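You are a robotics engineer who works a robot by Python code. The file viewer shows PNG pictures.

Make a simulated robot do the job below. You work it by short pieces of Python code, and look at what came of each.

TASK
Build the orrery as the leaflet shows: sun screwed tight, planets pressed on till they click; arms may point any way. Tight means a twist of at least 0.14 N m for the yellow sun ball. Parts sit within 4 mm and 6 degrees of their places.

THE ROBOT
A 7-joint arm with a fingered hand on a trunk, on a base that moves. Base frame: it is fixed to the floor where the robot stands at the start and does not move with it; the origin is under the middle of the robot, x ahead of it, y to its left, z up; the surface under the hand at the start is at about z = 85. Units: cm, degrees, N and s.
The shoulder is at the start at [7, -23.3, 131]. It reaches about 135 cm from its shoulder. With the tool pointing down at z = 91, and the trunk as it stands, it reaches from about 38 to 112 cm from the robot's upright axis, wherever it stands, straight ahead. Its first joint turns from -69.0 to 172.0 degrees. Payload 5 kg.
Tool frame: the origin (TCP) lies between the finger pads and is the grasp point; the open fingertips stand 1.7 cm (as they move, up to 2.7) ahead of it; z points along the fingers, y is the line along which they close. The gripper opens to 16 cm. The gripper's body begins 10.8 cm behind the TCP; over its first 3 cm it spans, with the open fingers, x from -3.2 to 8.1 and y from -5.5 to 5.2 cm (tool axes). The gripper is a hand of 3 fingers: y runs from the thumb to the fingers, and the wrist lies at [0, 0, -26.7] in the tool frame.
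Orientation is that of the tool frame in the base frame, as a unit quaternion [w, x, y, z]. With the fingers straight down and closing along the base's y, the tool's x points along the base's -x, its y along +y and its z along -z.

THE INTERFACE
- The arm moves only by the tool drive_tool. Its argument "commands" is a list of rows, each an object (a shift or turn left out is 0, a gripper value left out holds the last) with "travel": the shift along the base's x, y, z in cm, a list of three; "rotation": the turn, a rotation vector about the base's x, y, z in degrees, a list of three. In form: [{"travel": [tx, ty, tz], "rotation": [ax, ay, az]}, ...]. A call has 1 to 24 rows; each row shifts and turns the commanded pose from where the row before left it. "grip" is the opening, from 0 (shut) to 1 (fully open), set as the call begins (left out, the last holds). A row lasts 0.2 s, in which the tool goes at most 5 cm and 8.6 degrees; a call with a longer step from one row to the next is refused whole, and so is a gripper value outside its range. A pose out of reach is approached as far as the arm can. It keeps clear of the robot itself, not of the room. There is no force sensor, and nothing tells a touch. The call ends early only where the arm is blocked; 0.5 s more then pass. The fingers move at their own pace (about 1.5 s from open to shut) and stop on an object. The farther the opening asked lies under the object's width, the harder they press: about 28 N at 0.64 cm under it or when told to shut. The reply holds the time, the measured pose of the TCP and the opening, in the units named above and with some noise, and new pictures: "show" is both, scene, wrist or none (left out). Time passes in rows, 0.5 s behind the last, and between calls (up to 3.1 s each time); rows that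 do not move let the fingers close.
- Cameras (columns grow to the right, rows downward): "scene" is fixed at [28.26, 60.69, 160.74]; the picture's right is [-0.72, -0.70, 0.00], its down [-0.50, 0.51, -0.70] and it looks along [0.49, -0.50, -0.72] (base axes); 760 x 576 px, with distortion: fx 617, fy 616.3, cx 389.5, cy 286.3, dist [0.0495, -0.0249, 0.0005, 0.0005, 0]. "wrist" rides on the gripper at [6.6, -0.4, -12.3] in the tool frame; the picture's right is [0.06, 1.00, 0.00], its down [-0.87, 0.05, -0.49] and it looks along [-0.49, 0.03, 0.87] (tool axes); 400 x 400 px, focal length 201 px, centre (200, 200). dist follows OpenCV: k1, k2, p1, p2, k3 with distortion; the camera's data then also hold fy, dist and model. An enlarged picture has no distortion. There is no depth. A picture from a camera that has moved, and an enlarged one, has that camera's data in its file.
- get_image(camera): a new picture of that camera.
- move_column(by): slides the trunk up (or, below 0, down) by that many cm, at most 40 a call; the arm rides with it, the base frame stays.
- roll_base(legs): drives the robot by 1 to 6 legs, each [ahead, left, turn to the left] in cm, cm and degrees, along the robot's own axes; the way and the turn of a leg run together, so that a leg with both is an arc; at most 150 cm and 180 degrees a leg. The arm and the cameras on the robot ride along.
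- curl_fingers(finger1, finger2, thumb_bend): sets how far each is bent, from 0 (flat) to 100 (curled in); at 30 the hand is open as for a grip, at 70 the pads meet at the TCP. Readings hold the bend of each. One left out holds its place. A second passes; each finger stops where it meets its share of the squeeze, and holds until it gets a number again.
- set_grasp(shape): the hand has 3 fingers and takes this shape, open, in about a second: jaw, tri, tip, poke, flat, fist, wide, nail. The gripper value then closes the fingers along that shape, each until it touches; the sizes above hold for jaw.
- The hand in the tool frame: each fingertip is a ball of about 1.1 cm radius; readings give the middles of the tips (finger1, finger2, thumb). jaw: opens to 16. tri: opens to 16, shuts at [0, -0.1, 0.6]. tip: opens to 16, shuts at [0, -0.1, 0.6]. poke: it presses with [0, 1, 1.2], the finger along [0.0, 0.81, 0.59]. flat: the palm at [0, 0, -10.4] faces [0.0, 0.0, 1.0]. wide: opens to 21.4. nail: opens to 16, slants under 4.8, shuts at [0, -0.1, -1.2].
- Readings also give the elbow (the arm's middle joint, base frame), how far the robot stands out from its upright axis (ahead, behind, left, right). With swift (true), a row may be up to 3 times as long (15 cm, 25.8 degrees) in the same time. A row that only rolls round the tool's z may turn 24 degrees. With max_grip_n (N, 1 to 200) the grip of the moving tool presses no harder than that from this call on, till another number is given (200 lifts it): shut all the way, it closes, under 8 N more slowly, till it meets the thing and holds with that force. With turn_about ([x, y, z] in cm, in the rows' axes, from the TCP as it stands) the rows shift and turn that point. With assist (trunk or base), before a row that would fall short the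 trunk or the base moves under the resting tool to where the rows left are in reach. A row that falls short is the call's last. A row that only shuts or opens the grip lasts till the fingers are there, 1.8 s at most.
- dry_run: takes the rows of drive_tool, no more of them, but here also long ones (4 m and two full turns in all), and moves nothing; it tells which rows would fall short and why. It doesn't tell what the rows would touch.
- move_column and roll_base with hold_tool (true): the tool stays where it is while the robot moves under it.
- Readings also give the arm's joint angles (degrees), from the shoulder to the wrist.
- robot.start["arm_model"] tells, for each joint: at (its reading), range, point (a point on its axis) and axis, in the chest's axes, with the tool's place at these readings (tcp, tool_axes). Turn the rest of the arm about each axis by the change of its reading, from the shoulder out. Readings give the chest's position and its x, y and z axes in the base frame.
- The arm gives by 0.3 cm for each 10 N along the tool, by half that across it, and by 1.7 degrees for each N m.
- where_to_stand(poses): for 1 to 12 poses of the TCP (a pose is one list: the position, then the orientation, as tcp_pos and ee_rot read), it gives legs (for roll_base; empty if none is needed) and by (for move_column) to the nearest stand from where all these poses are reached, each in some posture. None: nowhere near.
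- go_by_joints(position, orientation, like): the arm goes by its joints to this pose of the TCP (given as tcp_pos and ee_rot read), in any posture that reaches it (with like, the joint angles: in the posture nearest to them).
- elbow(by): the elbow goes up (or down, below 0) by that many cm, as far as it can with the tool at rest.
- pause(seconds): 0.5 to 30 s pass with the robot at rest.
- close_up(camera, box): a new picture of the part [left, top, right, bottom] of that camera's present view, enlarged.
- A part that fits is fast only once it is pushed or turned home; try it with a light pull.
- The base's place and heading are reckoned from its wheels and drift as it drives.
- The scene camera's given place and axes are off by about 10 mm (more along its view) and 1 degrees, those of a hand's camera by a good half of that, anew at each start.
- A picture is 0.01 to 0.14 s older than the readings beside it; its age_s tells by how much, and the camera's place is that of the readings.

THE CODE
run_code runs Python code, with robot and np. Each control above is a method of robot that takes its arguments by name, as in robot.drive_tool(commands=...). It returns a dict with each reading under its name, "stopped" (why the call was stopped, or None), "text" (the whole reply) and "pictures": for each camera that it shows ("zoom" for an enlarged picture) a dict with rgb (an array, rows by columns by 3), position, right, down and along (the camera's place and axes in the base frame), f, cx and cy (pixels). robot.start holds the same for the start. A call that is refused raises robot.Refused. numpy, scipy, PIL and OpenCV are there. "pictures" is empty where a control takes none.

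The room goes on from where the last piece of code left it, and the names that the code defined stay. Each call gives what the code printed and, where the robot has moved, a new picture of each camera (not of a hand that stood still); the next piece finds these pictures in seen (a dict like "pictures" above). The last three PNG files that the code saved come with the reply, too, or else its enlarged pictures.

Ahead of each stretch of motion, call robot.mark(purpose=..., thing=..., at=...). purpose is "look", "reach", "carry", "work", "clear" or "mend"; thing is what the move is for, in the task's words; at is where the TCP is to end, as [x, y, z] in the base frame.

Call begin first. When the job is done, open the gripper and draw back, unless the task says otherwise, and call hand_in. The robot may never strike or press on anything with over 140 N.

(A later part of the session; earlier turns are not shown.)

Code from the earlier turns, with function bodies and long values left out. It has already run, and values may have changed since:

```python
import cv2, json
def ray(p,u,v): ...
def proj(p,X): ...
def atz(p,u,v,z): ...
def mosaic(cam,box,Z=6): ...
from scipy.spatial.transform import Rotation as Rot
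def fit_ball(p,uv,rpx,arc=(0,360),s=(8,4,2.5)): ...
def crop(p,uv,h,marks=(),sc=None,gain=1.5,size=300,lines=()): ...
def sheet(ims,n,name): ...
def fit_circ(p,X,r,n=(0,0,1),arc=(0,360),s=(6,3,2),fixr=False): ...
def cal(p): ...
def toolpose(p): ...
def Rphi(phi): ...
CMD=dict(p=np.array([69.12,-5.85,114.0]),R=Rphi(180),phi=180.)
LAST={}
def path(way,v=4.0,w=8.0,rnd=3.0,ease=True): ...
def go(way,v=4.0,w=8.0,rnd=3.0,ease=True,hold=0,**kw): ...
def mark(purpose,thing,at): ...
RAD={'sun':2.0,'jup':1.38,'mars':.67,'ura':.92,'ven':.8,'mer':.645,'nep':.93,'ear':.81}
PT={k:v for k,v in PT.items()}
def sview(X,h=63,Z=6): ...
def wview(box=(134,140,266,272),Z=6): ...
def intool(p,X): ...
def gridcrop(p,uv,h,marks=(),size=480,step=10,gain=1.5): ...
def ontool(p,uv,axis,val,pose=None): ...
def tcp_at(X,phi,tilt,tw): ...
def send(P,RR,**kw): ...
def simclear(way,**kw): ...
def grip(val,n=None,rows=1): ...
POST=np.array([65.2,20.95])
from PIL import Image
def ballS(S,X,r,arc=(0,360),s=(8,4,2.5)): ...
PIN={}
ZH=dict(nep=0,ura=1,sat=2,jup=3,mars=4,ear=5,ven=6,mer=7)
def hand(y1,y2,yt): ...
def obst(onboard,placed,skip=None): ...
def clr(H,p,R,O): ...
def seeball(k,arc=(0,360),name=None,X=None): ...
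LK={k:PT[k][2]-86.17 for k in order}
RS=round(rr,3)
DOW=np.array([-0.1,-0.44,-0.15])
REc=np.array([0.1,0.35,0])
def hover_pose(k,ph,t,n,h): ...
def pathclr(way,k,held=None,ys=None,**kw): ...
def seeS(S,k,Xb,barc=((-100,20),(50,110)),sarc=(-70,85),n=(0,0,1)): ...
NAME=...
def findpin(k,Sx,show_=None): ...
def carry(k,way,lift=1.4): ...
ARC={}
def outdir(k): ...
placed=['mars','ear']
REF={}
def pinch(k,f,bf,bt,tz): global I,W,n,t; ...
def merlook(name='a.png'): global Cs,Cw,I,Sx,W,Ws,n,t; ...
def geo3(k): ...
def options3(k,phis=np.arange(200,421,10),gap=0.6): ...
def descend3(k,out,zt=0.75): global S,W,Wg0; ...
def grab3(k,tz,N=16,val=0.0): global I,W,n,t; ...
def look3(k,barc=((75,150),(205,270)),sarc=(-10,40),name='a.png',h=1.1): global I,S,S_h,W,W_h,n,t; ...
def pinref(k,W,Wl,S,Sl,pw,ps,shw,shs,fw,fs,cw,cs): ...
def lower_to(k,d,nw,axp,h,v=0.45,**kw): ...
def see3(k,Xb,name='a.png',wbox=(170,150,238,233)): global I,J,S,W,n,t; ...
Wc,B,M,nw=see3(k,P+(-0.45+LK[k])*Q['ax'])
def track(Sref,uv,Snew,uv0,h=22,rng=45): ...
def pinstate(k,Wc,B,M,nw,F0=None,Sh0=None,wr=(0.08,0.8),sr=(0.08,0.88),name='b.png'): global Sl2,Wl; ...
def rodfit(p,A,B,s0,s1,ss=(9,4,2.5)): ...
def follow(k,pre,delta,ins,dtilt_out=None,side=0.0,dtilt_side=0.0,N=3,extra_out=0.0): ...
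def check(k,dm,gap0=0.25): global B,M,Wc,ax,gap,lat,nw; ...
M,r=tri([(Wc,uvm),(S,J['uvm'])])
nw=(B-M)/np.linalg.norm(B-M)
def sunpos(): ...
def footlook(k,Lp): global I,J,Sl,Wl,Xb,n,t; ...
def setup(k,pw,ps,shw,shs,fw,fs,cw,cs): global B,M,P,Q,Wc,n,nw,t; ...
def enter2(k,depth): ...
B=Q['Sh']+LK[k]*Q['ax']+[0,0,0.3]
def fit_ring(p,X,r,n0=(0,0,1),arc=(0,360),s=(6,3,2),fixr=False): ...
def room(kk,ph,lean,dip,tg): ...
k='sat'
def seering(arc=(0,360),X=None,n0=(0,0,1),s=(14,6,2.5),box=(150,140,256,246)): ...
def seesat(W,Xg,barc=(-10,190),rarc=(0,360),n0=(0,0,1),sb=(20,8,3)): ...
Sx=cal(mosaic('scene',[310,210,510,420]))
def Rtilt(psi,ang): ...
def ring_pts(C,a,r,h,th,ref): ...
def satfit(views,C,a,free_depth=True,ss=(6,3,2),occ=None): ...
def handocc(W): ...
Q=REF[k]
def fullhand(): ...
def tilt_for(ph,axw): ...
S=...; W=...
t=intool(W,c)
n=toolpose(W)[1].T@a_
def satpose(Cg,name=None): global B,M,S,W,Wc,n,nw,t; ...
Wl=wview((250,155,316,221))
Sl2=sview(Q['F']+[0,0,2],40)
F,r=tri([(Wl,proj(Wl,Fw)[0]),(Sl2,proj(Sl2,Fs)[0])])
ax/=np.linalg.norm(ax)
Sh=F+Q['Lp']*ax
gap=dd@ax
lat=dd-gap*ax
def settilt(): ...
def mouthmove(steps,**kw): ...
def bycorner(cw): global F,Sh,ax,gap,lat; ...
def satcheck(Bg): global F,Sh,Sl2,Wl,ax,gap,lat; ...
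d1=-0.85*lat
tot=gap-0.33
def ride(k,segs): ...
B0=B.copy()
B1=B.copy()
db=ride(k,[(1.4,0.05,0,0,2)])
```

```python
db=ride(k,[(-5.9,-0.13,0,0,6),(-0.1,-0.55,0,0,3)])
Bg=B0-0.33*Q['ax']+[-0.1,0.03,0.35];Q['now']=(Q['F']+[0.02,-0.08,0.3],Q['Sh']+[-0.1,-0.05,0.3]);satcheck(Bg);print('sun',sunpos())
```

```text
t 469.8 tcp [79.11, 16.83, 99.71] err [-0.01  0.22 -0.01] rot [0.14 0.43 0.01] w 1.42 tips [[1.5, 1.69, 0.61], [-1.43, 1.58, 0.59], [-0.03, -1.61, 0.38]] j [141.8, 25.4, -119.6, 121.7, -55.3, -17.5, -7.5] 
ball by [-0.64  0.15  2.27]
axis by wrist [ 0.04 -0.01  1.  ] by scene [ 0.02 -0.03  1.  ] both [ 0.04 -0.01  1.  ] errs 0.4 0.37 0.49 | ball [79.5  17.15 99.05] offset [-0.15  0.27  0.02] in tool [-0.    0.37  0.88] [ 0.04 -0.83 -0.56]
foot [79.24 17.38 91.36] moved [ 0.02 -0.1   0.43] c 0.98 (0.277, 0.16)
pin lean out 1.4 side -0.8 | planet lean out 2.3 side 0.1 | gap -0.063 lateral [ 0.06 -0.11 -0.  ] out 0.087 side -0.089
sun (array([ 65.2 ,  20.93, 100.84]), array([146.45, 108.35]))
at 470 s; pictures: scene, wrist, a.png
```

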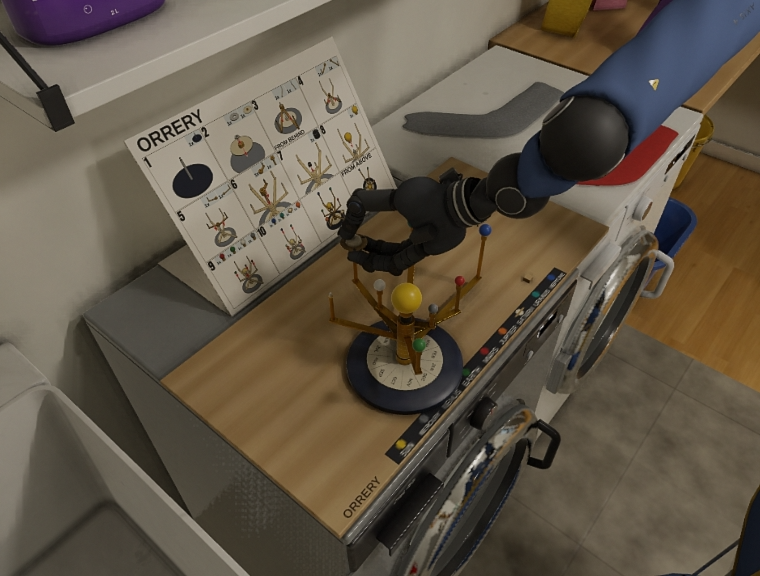

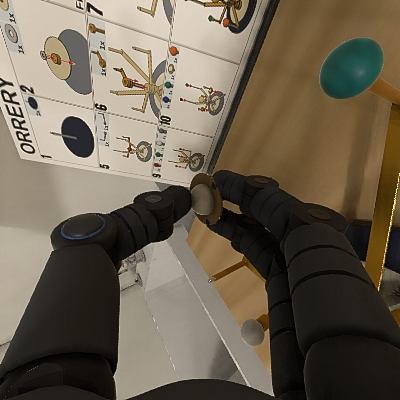

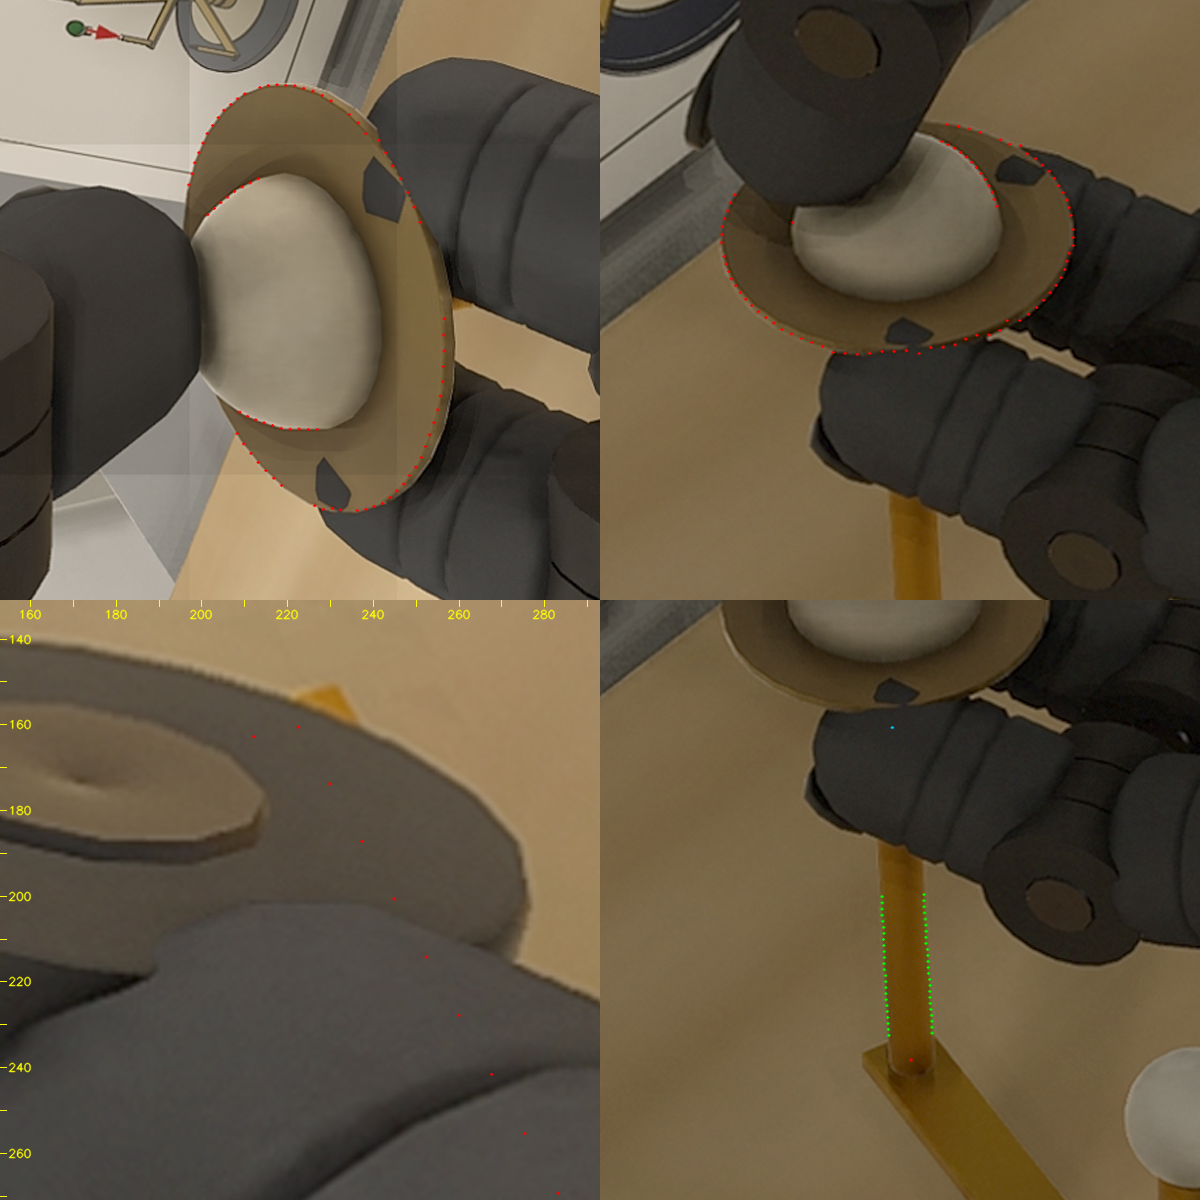

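```python
placed.append('sat');board=['jup'];PT['sat']=np.array([78.48,-22.10,88.17]);PIN['sat']=Q['T']+[0.0,-0.1,-0.05]
Sj=sview(PT['jup'],22)
Mm,_,Em,em=fit_circ(Sj,np.r_[PT['jup'][:2],86.17],RS,arc=(-80,80),fixr=True,s=(10,5,2));ub,ab,Eb,eb=ballS(Sj,PT['jup'],1.39,arc=(-235,55))
a,d=ray(Sj,*ub);s_=((Mm-a)[:2]@d[:2])/(d[:2]@d[:2]);Cb=a+d*s_;print('mouth',Mm,em,'ball',Cb,np.sin(ab)*s_,eb,'LK',Cb[2]-86.17)
PT['jup']=Cb;RAD['jup']=float(np.sin(ab)*s_);LK['jup']=float(Cb[2]-86.17)
options3('jup');print(geo3('jup'))
S0=cal(dict(robot.get_image(camera='scene')['pictures']['scene'],cam='scene'));print('leaflet corners',atz(S0,398,190,85.5),atz(S0,232,314,85.5))
sheet([crop(Sj,ub,90,[Em,Eb],size=600)],1,'a.png')
```

```text
mouth [82.81 -4.69 86.17] 0.4498839231327936 ball [82.84 -4.66 88.23] 1.3824312828056446 0.7598244182731335 LK 2.0621424301848634
       200  210  220  230  240  250  260  270  280  290  300  310  320  330  340  350  360  370  380  390  400  410  420
pick   5.6  5.7  5.5  5.6  6.0  6.7  7.5  8.4  9.0  9.0  9.0  9.0  9.0  8.6  7.6  6.7  5.9  5.3  4.9  4.9  5.2  5.7  6.5
place  1.5  1.5  1.7  2.1  2.5  2.6  1.8  1.1  0.5  0.1  0.0  0.4  0.4  0.0  0.1  0.5  1.1  1.3  1.5  1.6  1.3  1.3  1.6
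(array([0.  , 0.29, 0.7 ]), np.float64(1.0645221036798302))
leaflet corners [95.83 -8.98 85.5 ] [92.14 32.75 85.5 ]
at 470 s; pictures: a.png
```

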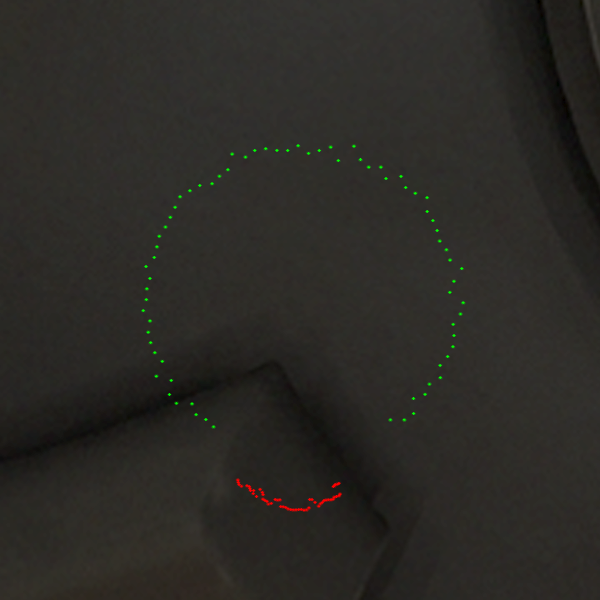

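```python
PT['jup']=np.array([82.77,-4.63,88.34]);RAD['jup']=1.39
Sj=Sx;Mm,_,Em,em=fit_circ(Sj,np.r_[PT['jup'][:2],86.17],RS,arc=(-80,80),fixr=True,s=(10,5,2));ub,ab,Eb,eb=ballS(Sj,PT['jup'],1.39,arc=((-235,-120),(-60,55)))
a,d=ray(Sj,*ub);s_=((Mm-a)[:2]@d[:2])/(d[:2]@d[:2]);Cb=a+d*s_;print('mouth',Mm,em,'ball',Cb,np.sin(ab)*s_,eb,'LK',Cb[2]-86.17)
sheet([crop(Sj,ub,90,[Em,Eb],size=500)],1,'a.png')
PT['jup']=Cb;RAD['jup']=float(np.sin(ab)*s_);LK['jup']=float(Cb[2]-86.17)
def openhand(y):
    H=[hand(y,y,-y-0.1),[[x,yy,z,2.2] for x in(-1.5,1.5) for yy in(-3.6,0,3.6) for z in(-9,-12,-15)]+[[0,0,z,4.7] for z in(-18,-22,-27)]+[[6.6,-0.4,-12.3,2.5],[6.6,-0.4,-15,2.5]]]
    return np.vstack(H)
p1=CMD['p']-[0,0,0.5];R1=CMD['R'];ez=R1[:,2];H=openhand(3.0);O=obst(board,placed,'sat')
print('withdrawal',[round(clr(H,p1-DOW-ez*s,R1,O),1) for s in(0,1,2,3,4,5)])
ph=325;tl=-REc;tg,s=geo3('jup');pg=PT['jup']+DOW-Rphi(ph)@tg
keep=dict(CMD);CMD['p']=p1-4.0*ez
way=[(CMD['p']+[-0.5,-2,4.0],300,CMD['tilt']*0.85),(np.array([80.5,1.5,106.0]),312,CMD['tilt']*0.35),(pg+[0,0,10],ph,tl),(pg+[0,0,2.6],ph,tl)]
P_,RR_,_=path(way,4,7.8,2.5);O=obst(board,placed,'jup');print(len(P_),[round(clr(H,a-DOW,b,O),1) for a,b in zip(P_,RR_)]);simclear(way+[(pg,ph,tl)],v=4,w=7.8,rnd=2.5);CMD.update(keep);print((s+0.6)/8)
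```

```text
mouth [82.88 -4.75 86.17] 0.2408060736150625 ball [82.87 -4.75 88.34] 1.359561792278356 0.2539557117006801 LK 2.1663987460163696
withdrawal [3.6, 3.5, 3.6, 3.5, 3.4, 2.9]
11 [2.9, 3.8, 3.2, 3.5, 5.4, 6.9, 8.1, 8.9, 9.2, 7.9, 7.5]
shelf room min 5.36 end 9.8 [ 138.   27. -135.   96.  -67.   39.  -72.]
0.2048004284632392
at 470 s; pictures: a.png
```

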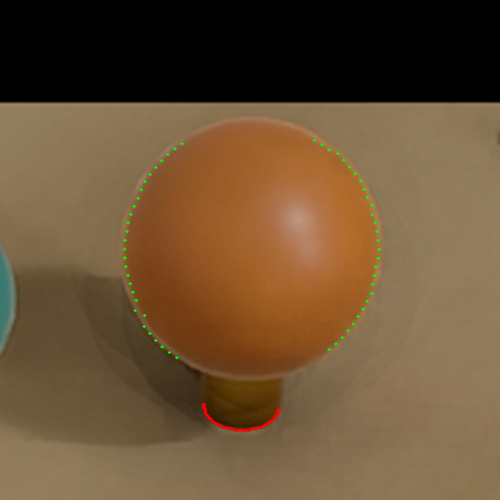

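```python
RAD['jup']=1.39
ride('sat',[(0.1,0.48,0,0,2)]);p1=CMD['p'].copy();R1=CMD['R'];ez=R1[:,2]
mark('clear',NAME['sat'],p1-4.0*ez)
send([p1,p1,p1-0.6*ez,p1-2.2*ez,p1-4.0*ez],[R1]*5,grip=0.24)
k='jup';way[0]=(CMD['p']+[-0.5,-2,4.0],300,CMD['tilt']*0.85)
mark('reach',NAME[k],pg);go(way,v=4,w=7.8,rnd=2.5,max_grip_n=13)
out=seeball(k)
Sx=sview(PIN['sat']-[0,0,2],40)
sheet([crop(out[0],out[3],220,size=700),crop(Sx,proj(Sx,PIN['sat']-[0,0,2])[0],180,size=700)],2,'a.png')
```

```text
t 470.5 tcp [79.34, 16.78, 99.33] err [0.22 0.16 0.12] rot [ 0.22  0.2  -0.14] w 1.33 tips [[1.5, 1.69, 0.61], [-1.51, 1.56, 0.57], [0.01, -1.77, 0.39]] j [141.5, 25.3, -119.7, 121.8, -55.3, -18.0, -7.4] 
ball by [ 0.    0.01 -0.51]
t 472.8 tcp [76.13, 15.53, 101.56] err [-0.01  0.21  0.03] rot [ 0.22  0.2  -0.14] w 3.83 tips [[1.43, 2.91, 0.53], [-1.44, 2.95, 0.59], [0.02, -3.04, 0.51]] j [144.8, 26.4, -118.5, 124.7, -57.0, -15.6, -5.0] 
t 475.5 tcp [83.08, -4.7, 91.52] err [0.14 0.25 0.03] rot [-0.26  0.34 -0.39] w 3.85 tips [[1.43, 2.91, 0.53], [-1.44, 2.95, 0.59], [0.02, -3.04, 0.51]] j [139.9, 26.5, -135.2, 94.8, -69.1, 41.0, -73.7] 
jup in tool by z [-0.2   0.26  3.25] by size [-0.23  0.26  3.3 ] e 0.32
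at 475 s; pictures: scene, wrist, a.png
```

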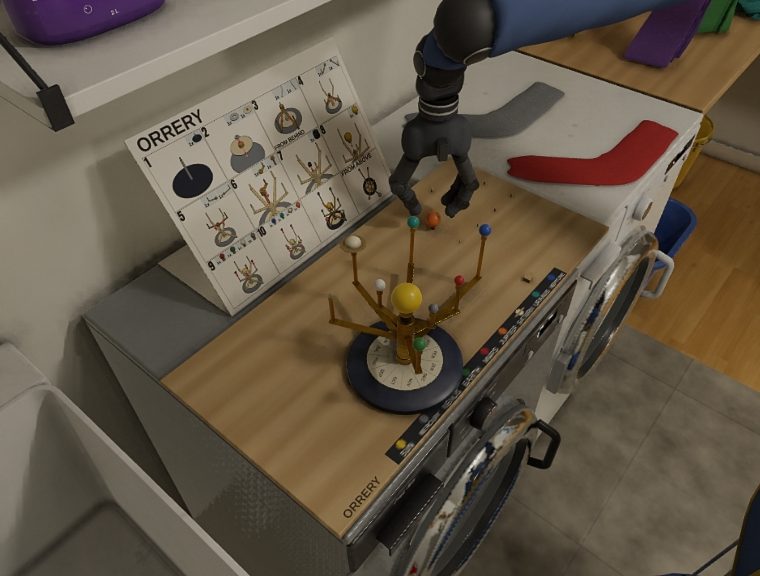

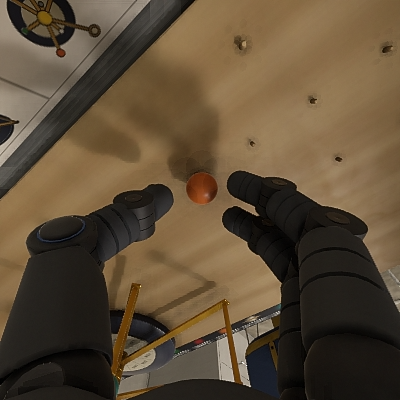

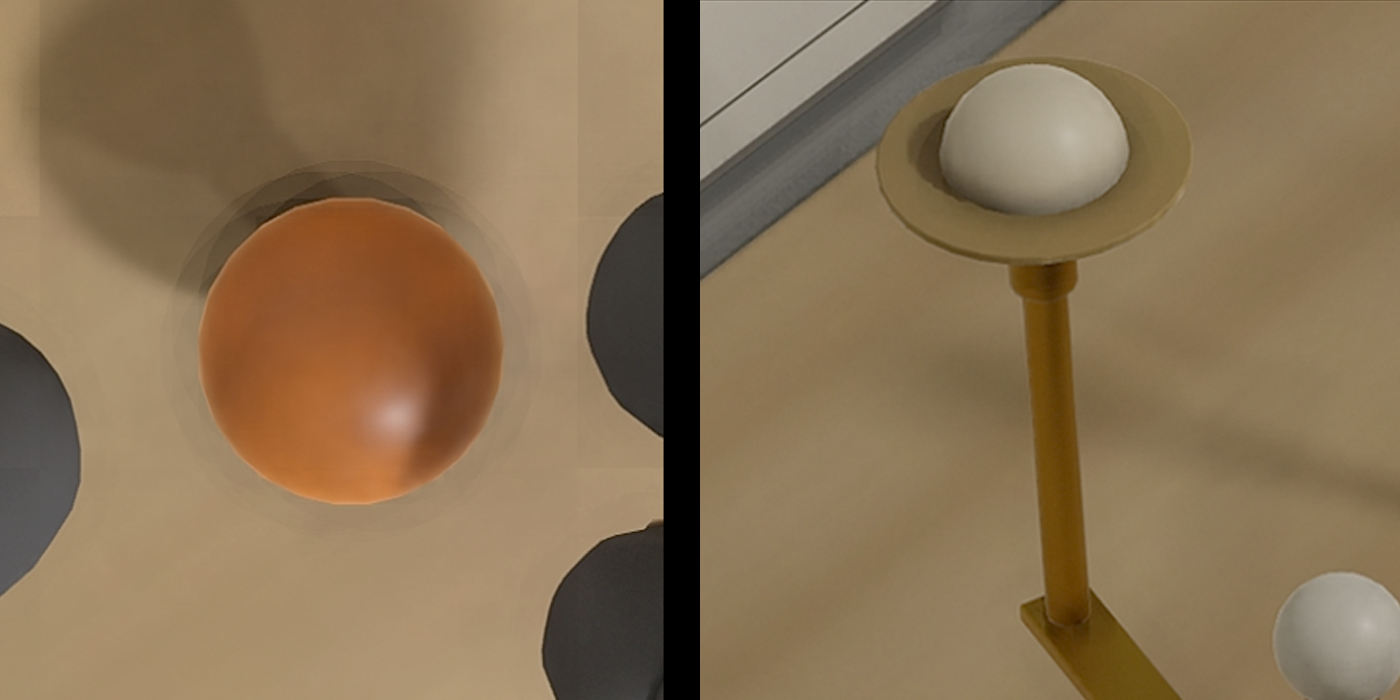

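```python
import inspect
Sx=cal(mosaic('scene',[310,210,510,420]));uvp,c=findpin('jup',Sx);print(uvp,c,atz(Sx,*uvp,97.75),PIN['jup'])
out=seeball('jup')
S0=robot.get_image(camera='scene')['pictures']['scene'];W0=robot.get_image(camera='wrist')['pictures']['wrist']
sheet([cv2.resize(Sx['rgb'],(700,700)),cv2.resize(W0['rgb'],(700,700))],2,'a.png')
Image.fromarray(S0['rgb']).save('b.png')
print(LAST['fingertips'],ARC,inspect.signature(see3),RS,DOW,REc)
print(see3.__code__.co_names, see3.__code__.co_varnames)
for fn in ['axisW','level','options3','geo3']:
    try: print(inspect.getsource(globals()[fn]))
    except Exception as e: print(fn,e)
```

```text
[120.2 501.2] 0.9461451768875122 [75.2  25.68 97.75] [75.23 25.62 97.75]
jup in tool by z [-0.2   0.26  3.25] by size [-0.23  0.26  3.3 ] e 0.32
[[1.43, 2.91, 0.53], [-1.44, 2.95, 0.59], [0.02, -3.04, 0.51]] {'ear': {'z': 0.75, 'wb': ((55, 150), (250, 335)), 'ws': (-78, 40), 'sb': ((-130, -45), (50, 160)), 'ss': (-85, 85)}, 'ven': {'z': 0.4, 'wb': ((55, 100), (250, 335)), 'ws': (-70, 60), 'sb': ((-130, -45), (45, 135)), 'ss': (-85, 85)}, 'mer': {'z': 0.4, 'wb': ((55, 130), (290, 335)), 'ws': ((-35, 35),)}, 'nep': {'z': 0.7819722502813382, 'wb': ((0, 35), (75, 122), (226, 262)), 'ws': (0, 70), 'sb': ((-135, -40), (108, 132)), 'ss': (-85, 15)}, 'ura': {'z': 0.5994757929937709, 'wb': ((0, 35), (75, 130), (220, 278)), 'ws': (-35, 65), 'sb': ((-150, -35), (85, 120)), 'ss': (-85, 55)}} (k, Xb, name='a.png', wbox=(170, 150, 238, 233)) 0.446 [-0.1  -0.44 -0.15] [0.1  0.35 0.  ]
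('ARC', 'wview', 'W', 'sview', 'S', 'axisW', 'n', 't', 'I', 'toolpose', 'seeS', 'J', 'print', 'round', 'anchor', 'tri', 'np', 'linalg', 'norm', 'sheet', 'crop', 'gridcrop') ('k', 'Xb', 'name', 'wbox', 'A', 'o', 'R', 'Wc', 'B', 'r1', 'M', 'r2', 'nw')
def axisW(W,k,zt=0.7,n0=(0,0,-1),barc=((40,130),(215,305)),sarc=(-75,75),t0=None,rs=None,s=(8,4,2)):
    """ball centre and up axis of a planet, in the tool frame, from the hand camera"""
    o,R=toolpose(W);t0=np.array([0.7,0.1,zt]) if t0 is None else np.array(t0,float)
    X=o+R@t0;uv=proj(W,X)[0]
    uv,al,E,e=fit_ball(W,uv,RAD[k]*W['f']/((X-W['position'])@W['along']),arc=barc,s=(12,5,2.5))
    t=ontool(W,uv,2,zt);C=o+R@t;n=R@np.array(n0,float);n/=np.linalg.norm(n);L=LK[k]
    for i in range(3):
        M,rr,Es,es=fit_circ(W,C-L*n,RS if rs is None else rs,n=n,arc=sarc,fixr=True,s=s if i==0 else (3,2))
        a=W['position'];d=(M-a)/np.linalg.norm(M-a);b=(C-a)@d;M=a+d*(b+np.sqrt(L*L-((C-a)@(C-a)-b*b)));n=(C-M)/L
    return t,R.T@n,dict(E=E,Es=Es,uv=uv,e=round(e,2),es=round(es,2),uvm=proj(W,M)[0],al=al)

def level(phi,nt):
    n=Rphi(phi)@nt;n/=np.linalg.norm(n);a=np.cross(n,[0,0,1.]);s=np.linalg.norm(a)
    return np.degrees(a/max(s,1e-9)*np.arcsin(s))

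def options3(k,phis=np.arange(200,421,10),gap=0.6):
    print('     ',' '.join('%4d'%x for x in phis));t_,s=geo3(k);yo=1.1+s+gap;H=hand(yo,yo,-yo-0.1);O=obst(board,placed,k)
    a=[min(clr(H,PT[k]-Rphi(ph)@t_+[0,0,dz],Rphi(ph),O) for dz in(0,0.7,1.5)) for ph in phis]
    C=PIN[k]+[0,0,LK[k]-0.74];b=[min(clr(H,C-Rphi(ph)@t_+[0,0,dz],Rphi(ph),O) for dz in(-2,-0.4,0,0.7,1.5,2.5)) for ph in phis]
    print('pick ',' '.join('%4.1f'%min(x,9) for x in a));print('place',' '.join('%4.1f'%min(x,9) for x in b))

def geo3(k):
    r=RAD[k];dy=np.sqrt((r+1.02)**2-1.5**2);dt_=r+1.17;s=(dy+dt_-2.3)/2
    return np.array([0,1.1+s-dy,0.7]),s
at 475 s; pictures: a.png, b.png
```

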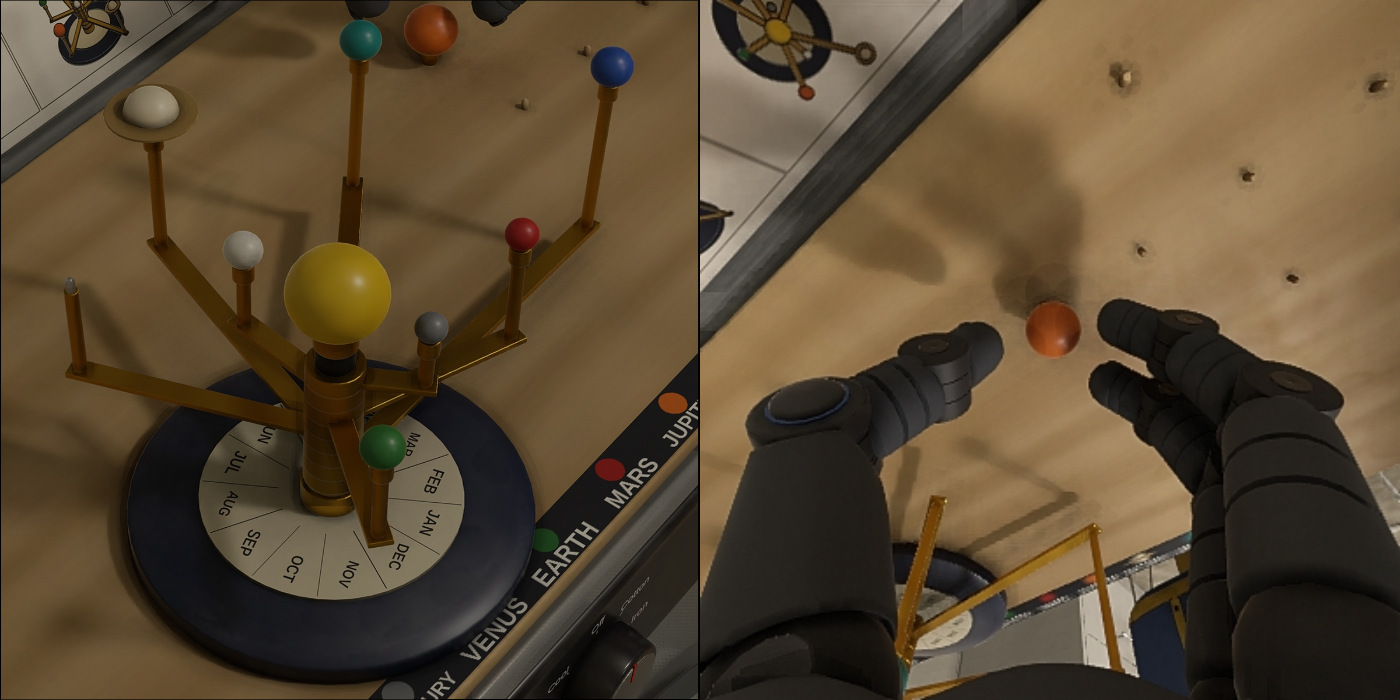

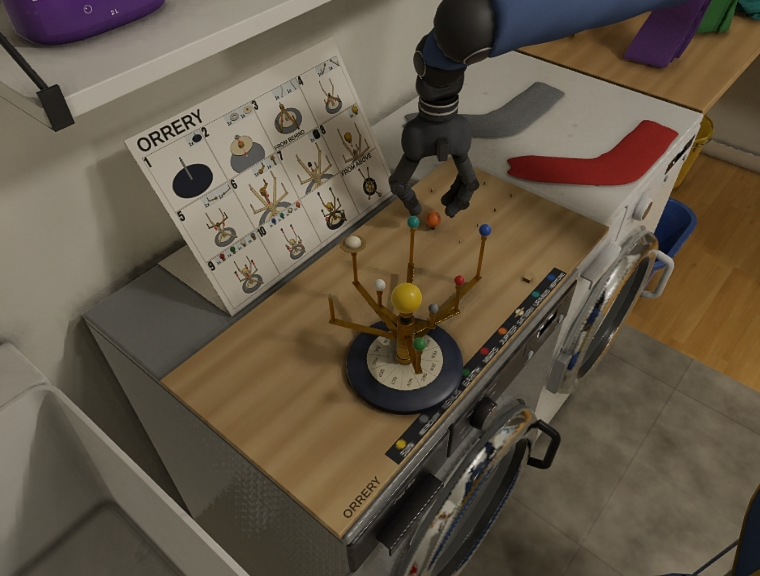

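```python
PIN['jup']=np.array([75.21,25.66,97.7]);k='jup'
mark('reach',NAME[k],PT[k]+[0,0,0.7])
tz=descend3(k,out);print(tz)
```

```text
move [-0.16  0.11 -2.51]
t 476.6 tcp [82.85, -4.61, 88.98] err [0.07 0.23 0.  ] rot [-0.26  0.34 -0.39] w 3.85 tips [[1.43, 2.91, 0.53], [-1.44, 2.95, 0.59], [0.02, -3.04, 0.51]] j [138.3, 27.2, -134.7, 96.3, -68.0, 38.9, -72.0] 
jup in tool by z [0.07 0.34 0.71] by size [0.09 0.34 0.68] e 0.5
goal [-0.01  0.27  0.75]
thumb [ 0.01 -3.07  0.51] 0.35820027179095604
f1 [1.55 2.92 0.53] 0.5233942641590232
f2 [-1.52  2.93  0.59] 0.4409435887755677
[0.07 0.34 0.71]
at 477 s; pictures: scene, wrist, a.png
```

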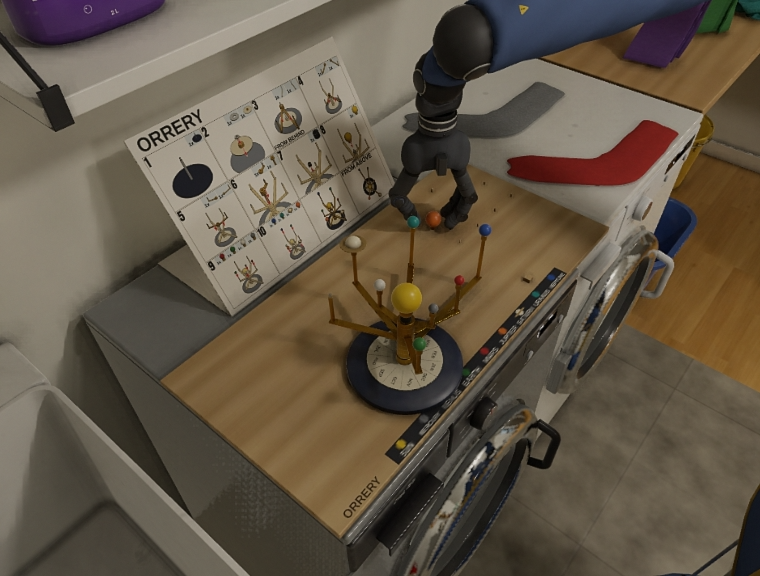

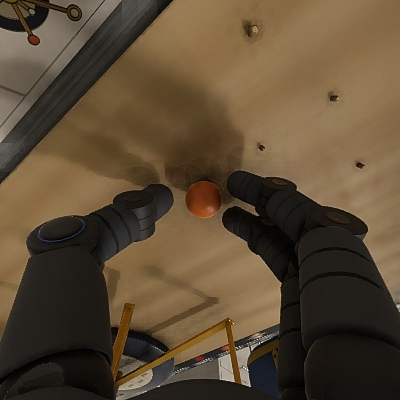

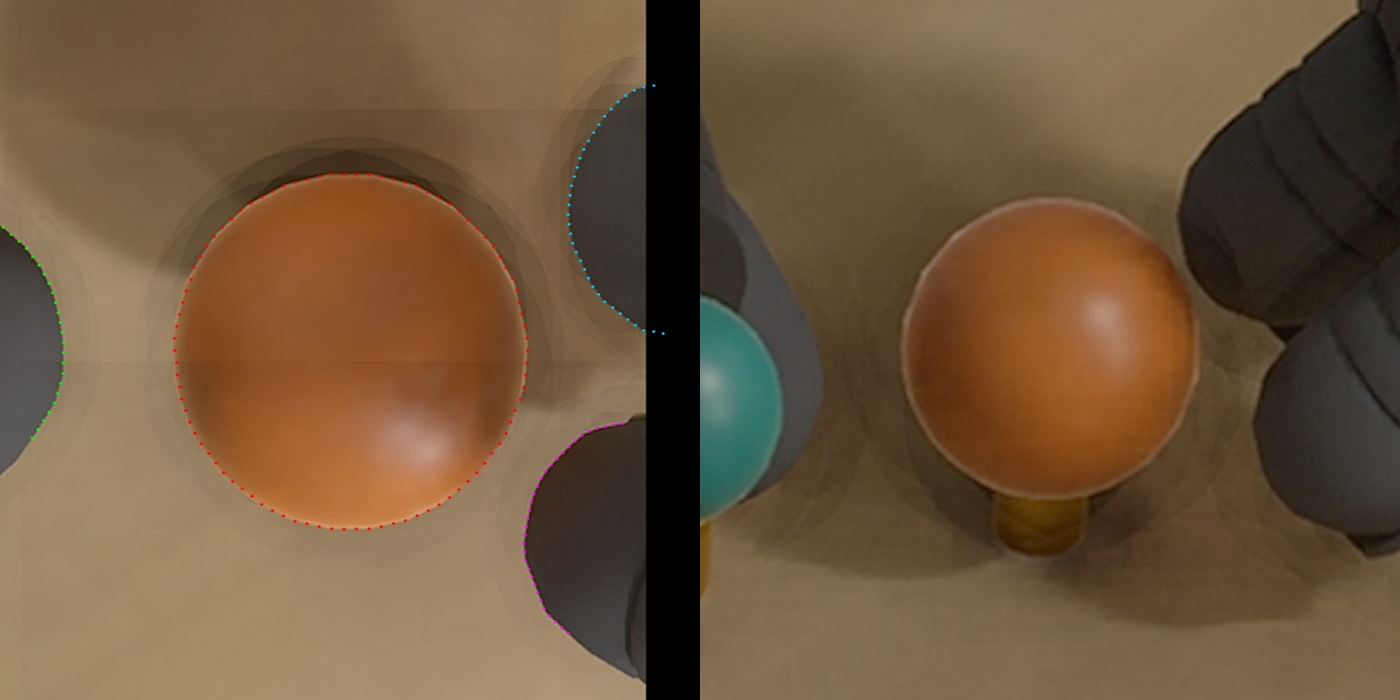

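```python
S_before=S;Jb=seeS(S,k,PT[k],barc=((-230,50),),sarc=(-70,70));print(Jb['uv'],Jb['uvm'],Jb['e'],Jb['es'])
grip(0.0,13)
W=wview((170,165,238,233));o,R=toolpose(W)
uv,al,E,e=fit_ball(W,proj(W,o+R@tz)[0],RAD[k]*W['f']/((o+R@tz-W['position'])@W['along']),arc=((70,150),(200,300)),s=(12,5,2.5))
a_,d_=ray(W,*uv);print('by z',ontool(W,uv,2,tz[2]),'by size',intool(W,a_+d_*RAD[k]/np.sin(al)),e)
S=sview(PT[k],25);Ja=seeS(S,k,PT[k],barc=((-150,-60),(60,130)),sarc=(-70,70));print(Ja['uv'],Ja['uvm'],Ja['e'],Ja['es'])
sheet([crop(W,uv,200,[E],size=490),crop(S_before,Jb['uv'],90,[Jb['E'],Jb['Es']],size=490),crop(S,Jb['uv'],90,[Ja['E'],Ja['Es']],size=490)],3,'a.png')
```

```text
[151.17 113.71] [147.38 168.98] 0.17 0.32
t 477.9 tcp [82.82, -4.65, 89.02] err [0.04 0.19 0.04] rot [-0.26  0.34 -0.39] w 1.83 tips [[1.56, 2.09, 0.49], [-1.49, 1.89, 0.66], [-0.09, -2.19, 0.5]] j [138.3, 27.2, -134.7, 96.2, -68.0, 38.9, -72.1] 
by z [0.04 0.23 0.71] by size [0.09 0.23 0.62] 0.21883500538022815
[149.5  114.42] [145.95 168.75] 0.18 0.38
at 478 s; pictures: scene, wrist, a.png
```

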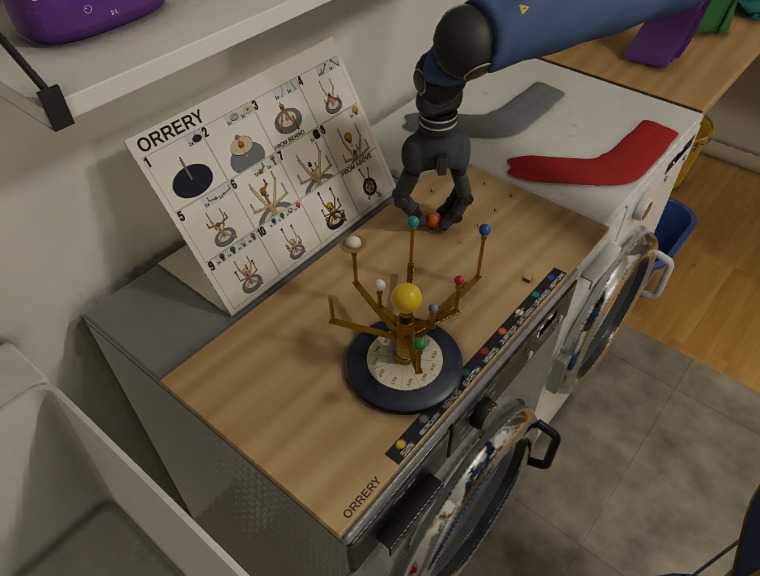

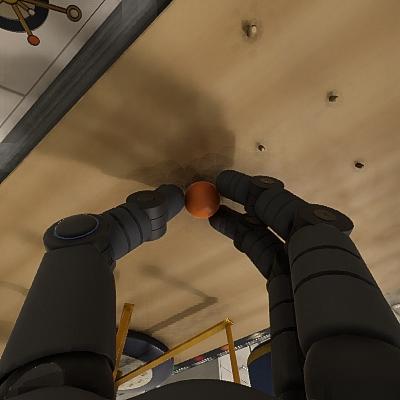

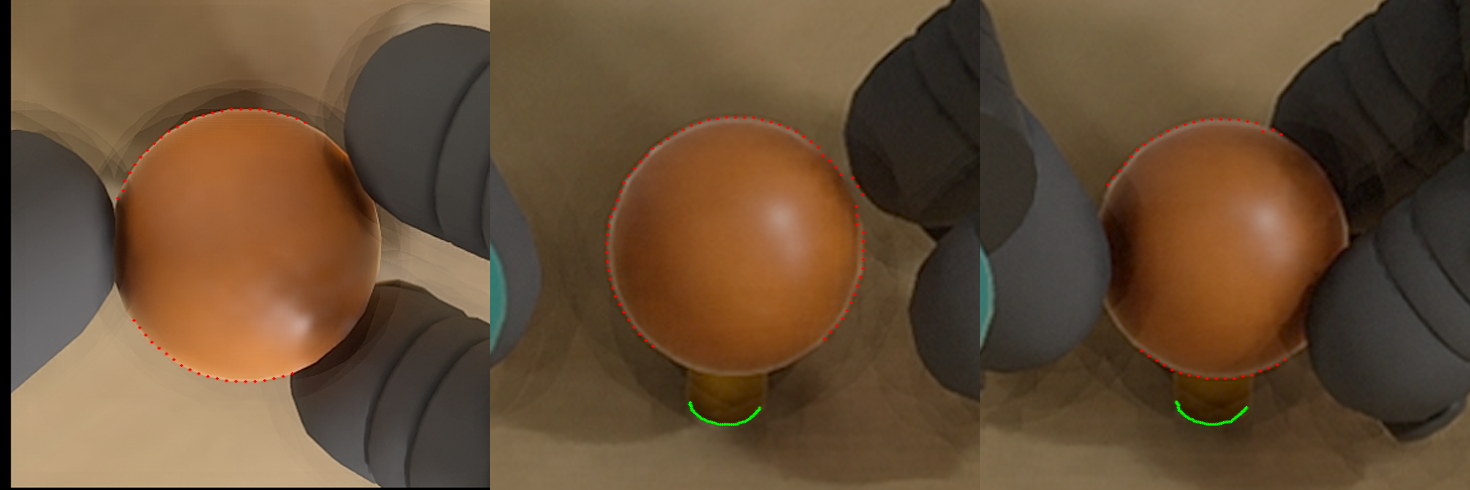

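```python
def axisS(S,uvm,B,L):
    a,d=ray(S,*uvm);b=(B-a)@d;M=a+d*(b+np.sqrt(L*L-((B-a)@(B-a)-b*b)));return M,(B-M)/L
for S_,J_ in((S_before,Jb),(S,Ja)):
    B_=atz(S_,*J_['uv'],PT[k][2]);print(B_,axisS(S_,J_['uvm'],B_,LK[k])[1].round(3))
t=np.array([0.05,0.23,0.69]);n=toolpose(W)[1].T@np.array([0,0,1.]);print(n)
eo=outdir(k);et=np.cross([0,0,1.],eo);hh=2.4;ph=365
p_,tl=hover_pose(k,ph,t,n,hh);tl=tl+3.0*et;tm=t-LK[k]*n
ph_=tcp_at(PIN[k]+[0,0,hh]+0.052*hh*eo+DOW,ph,tl+REc,tm);print(ph_,tl)
way=[(np.array([82.8,-3.5,99.0]),330,CMD['tilt']),(np.array([80.8,5,105.3]),342,CMD['tilt']),(np.array([76.8,20.0,105.6]),360,tl),(ph_+[0,0,1.2],ph,tl),(ph_,ph,tl)]
pathclr(way,k,held=t,v=4,w=8.0,rnd=2.0);simclear(way,v=4,w=8.0,rnd=2.0)
```

```text
[82.89 -4.75 88.34] [ 0.   -0.01  1.  ]
[82.9  -4.69 88.34] [-0.01  0.01  1.  ]
[ 0.  0. -1.]
[ 75.28  25.56 102.8 ] [-1.51  2.07  0.  ]
clearance [8.6 8.3 8.  6.6 5.4 4.7 4.2 4.1 3.1 3.1 3.6 4.3 3.9]
shelf room min 4.71 end 8.3 [ 142.   -2. -131.   76.  -68.   62. -104.]
at 478 s; pictures: none, as the robot has not moved
```

```python
carry(k,way);board=[]
W=wview((170,150,238,233));S=sview(PIN[k]+[0,0,1.5],36)
o,R=toolpose(W);uv,al,E,e=fit_ball(W,proj(W,o+R@t)[0],RAD[k]*W['f']/((o+R@t-W['position'])@W['along']),arc=((70,150),(200,300)),s=(12,5,2.5))
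a_,d_=ray(W,*uv);print('by z',ontool(W,uv,2,t[2]),'by size',intool(W,a_+d_*RAD[k]/np.sin(al)),e)
pw0=proj(W,PIN[k]-[-0.05,0.38,-0.05])[0];ps0=proj(S,PIN[k])[0]
sheet([crop(W,uv+[0,-70],200,[E],size=700),crop(S,proj(S,PIN[k]+[0,0,1.8])[0],150,size=700),gridcrop(W,pw0,60,size=700),gridcrop(S,ps0,40,size=700)],2,'a.png');print(pw0,ps0)
```

```text
t 481.2 tcp [75.29, 25.47, 102.8] err [ 0.01 -0.09 -0.  ] rot [-0.2   0.26 -0.18] w 1.89 tips [[1.55, 2.1, 0.63], [-1.48, 1.9, 0.58], [0.06, -2.04, 0.35]] j [142.4, -2.0, -131.2, 75.2, -68.9, 62.6, -104.4] 
by z [0.03 0.33 0.69] by size [0.09 0.32 0.59] 0.2710211670124494
[178.25 156.11] [222.46 208.03]
at 481 s; pictures: scene, wrist, a.png
```

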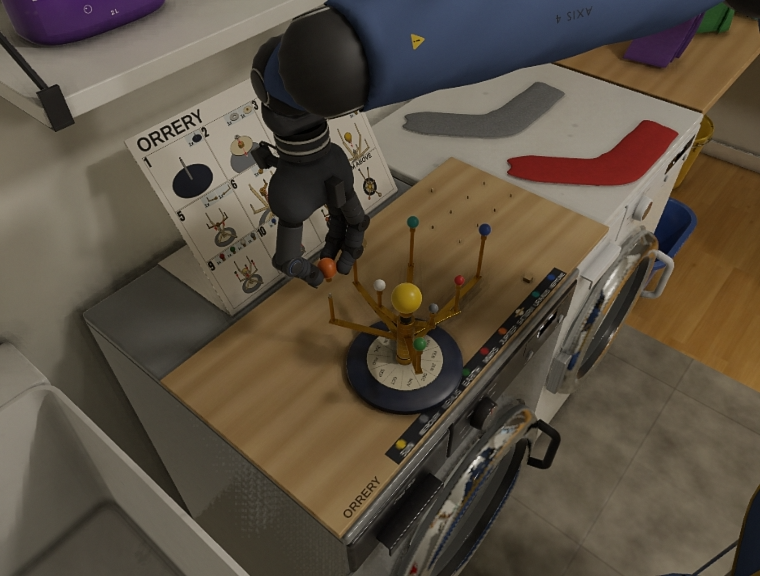

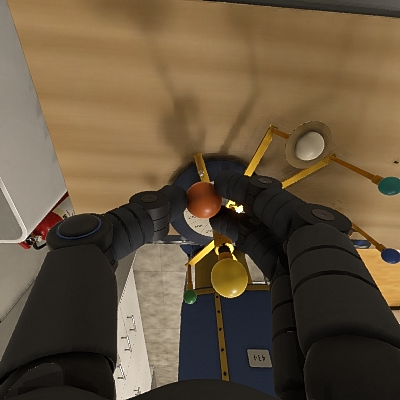

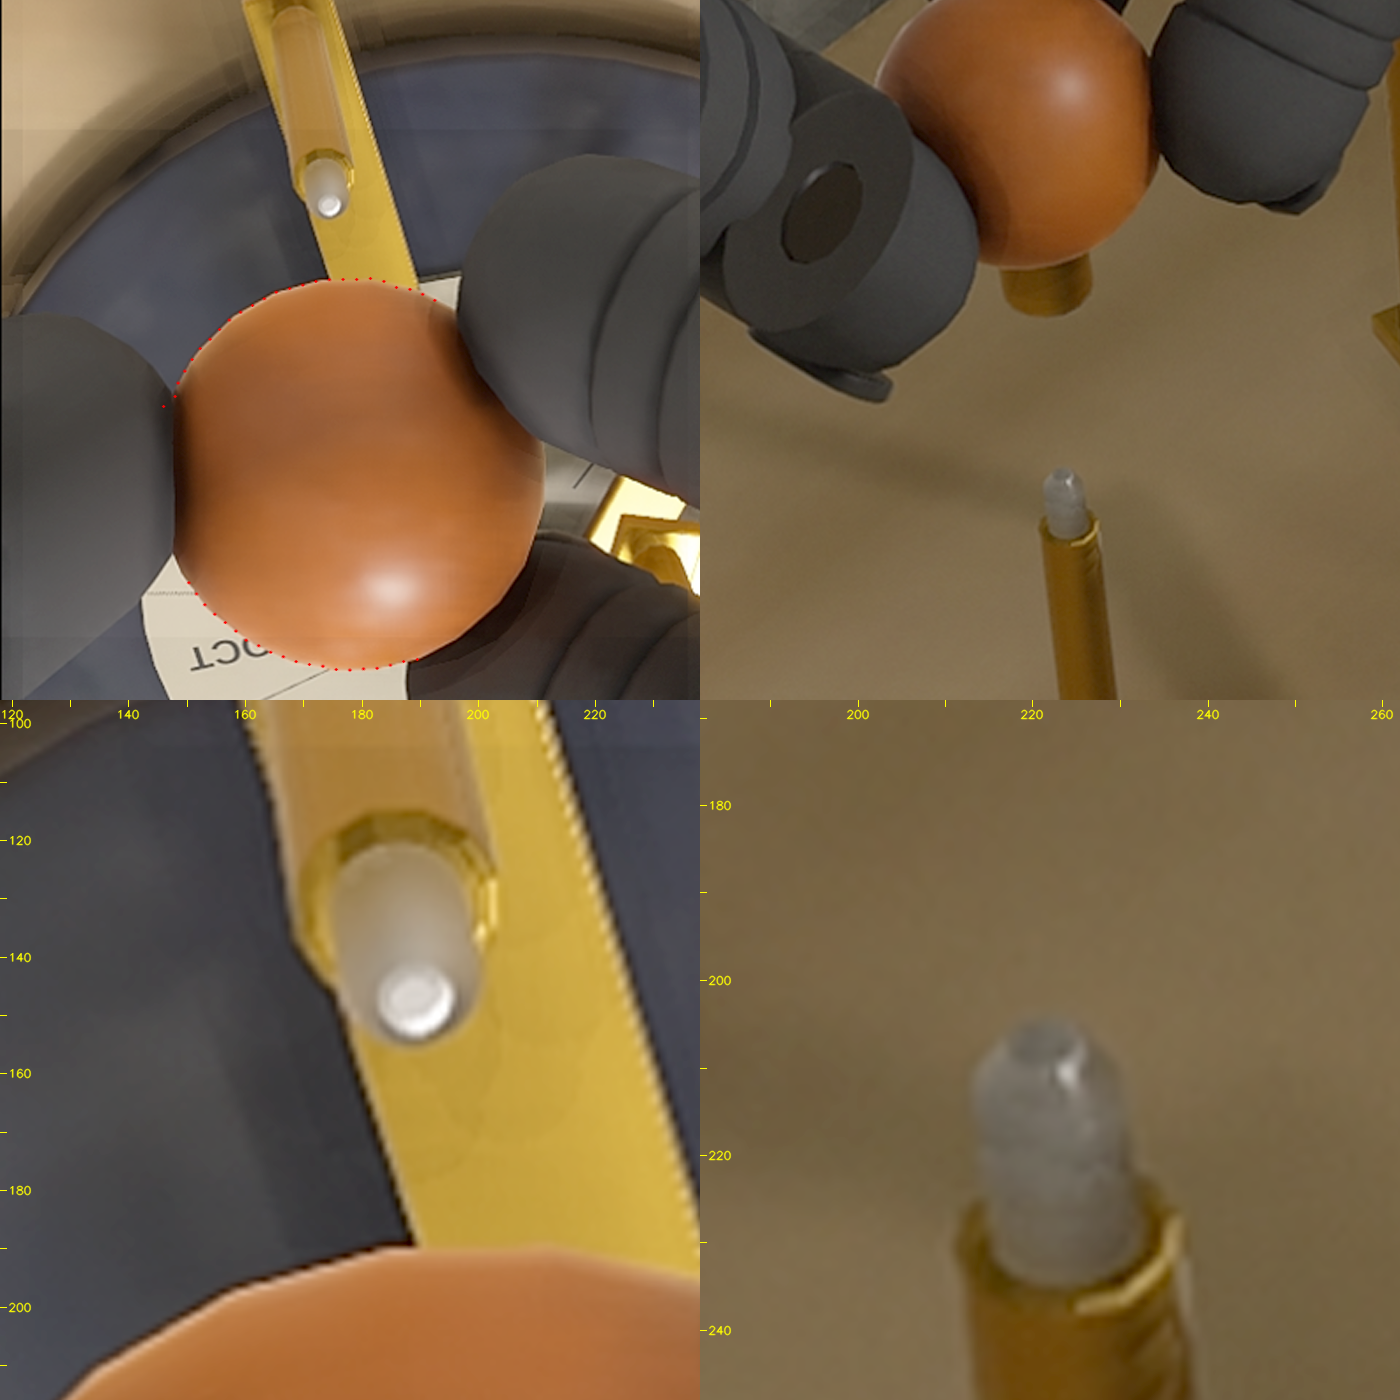

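```python
pw=(189.3,147.3);ps=(221.0,207.0);shw=(186.3,131.0);shs=(224.2,229.3)
W_h,S_h=W,S;I=dict(uv=uv,E=E,al=al)
o,R=toolpose(W);t=np.array([0.05,0.33,0.66]);Xb=o+R@t+[-0.05,0.38,0]
J=seeS(S,k,Xb,barc=((-150,-35),(50,115)),sarc=(-80,80),n=R@n);print(J['e'],J['es'])
Lp=5.45;Fg=PIN[k]-[0,0,Lp]-0.05*Lp*outdir(k)
Wl=wview((170,135,236,201));Sl=sview(Fg,20)
sheet([crop(W,I['uv'],150,[I['E']],size=600),crop(S,J['uv']+[0,25],100,[J['E'],J['Es']],size=600),gridcrop(Wl,proj(Wl,Fg-[0,0.35,0])[0],45,size=600,step=5),gridcrop(Sl,proj(Sl,Fg)[0],35,size=600,step=5)],2,'a.png')
```

```text
0.7 0.33
at 481 s; pictures: a.png
```

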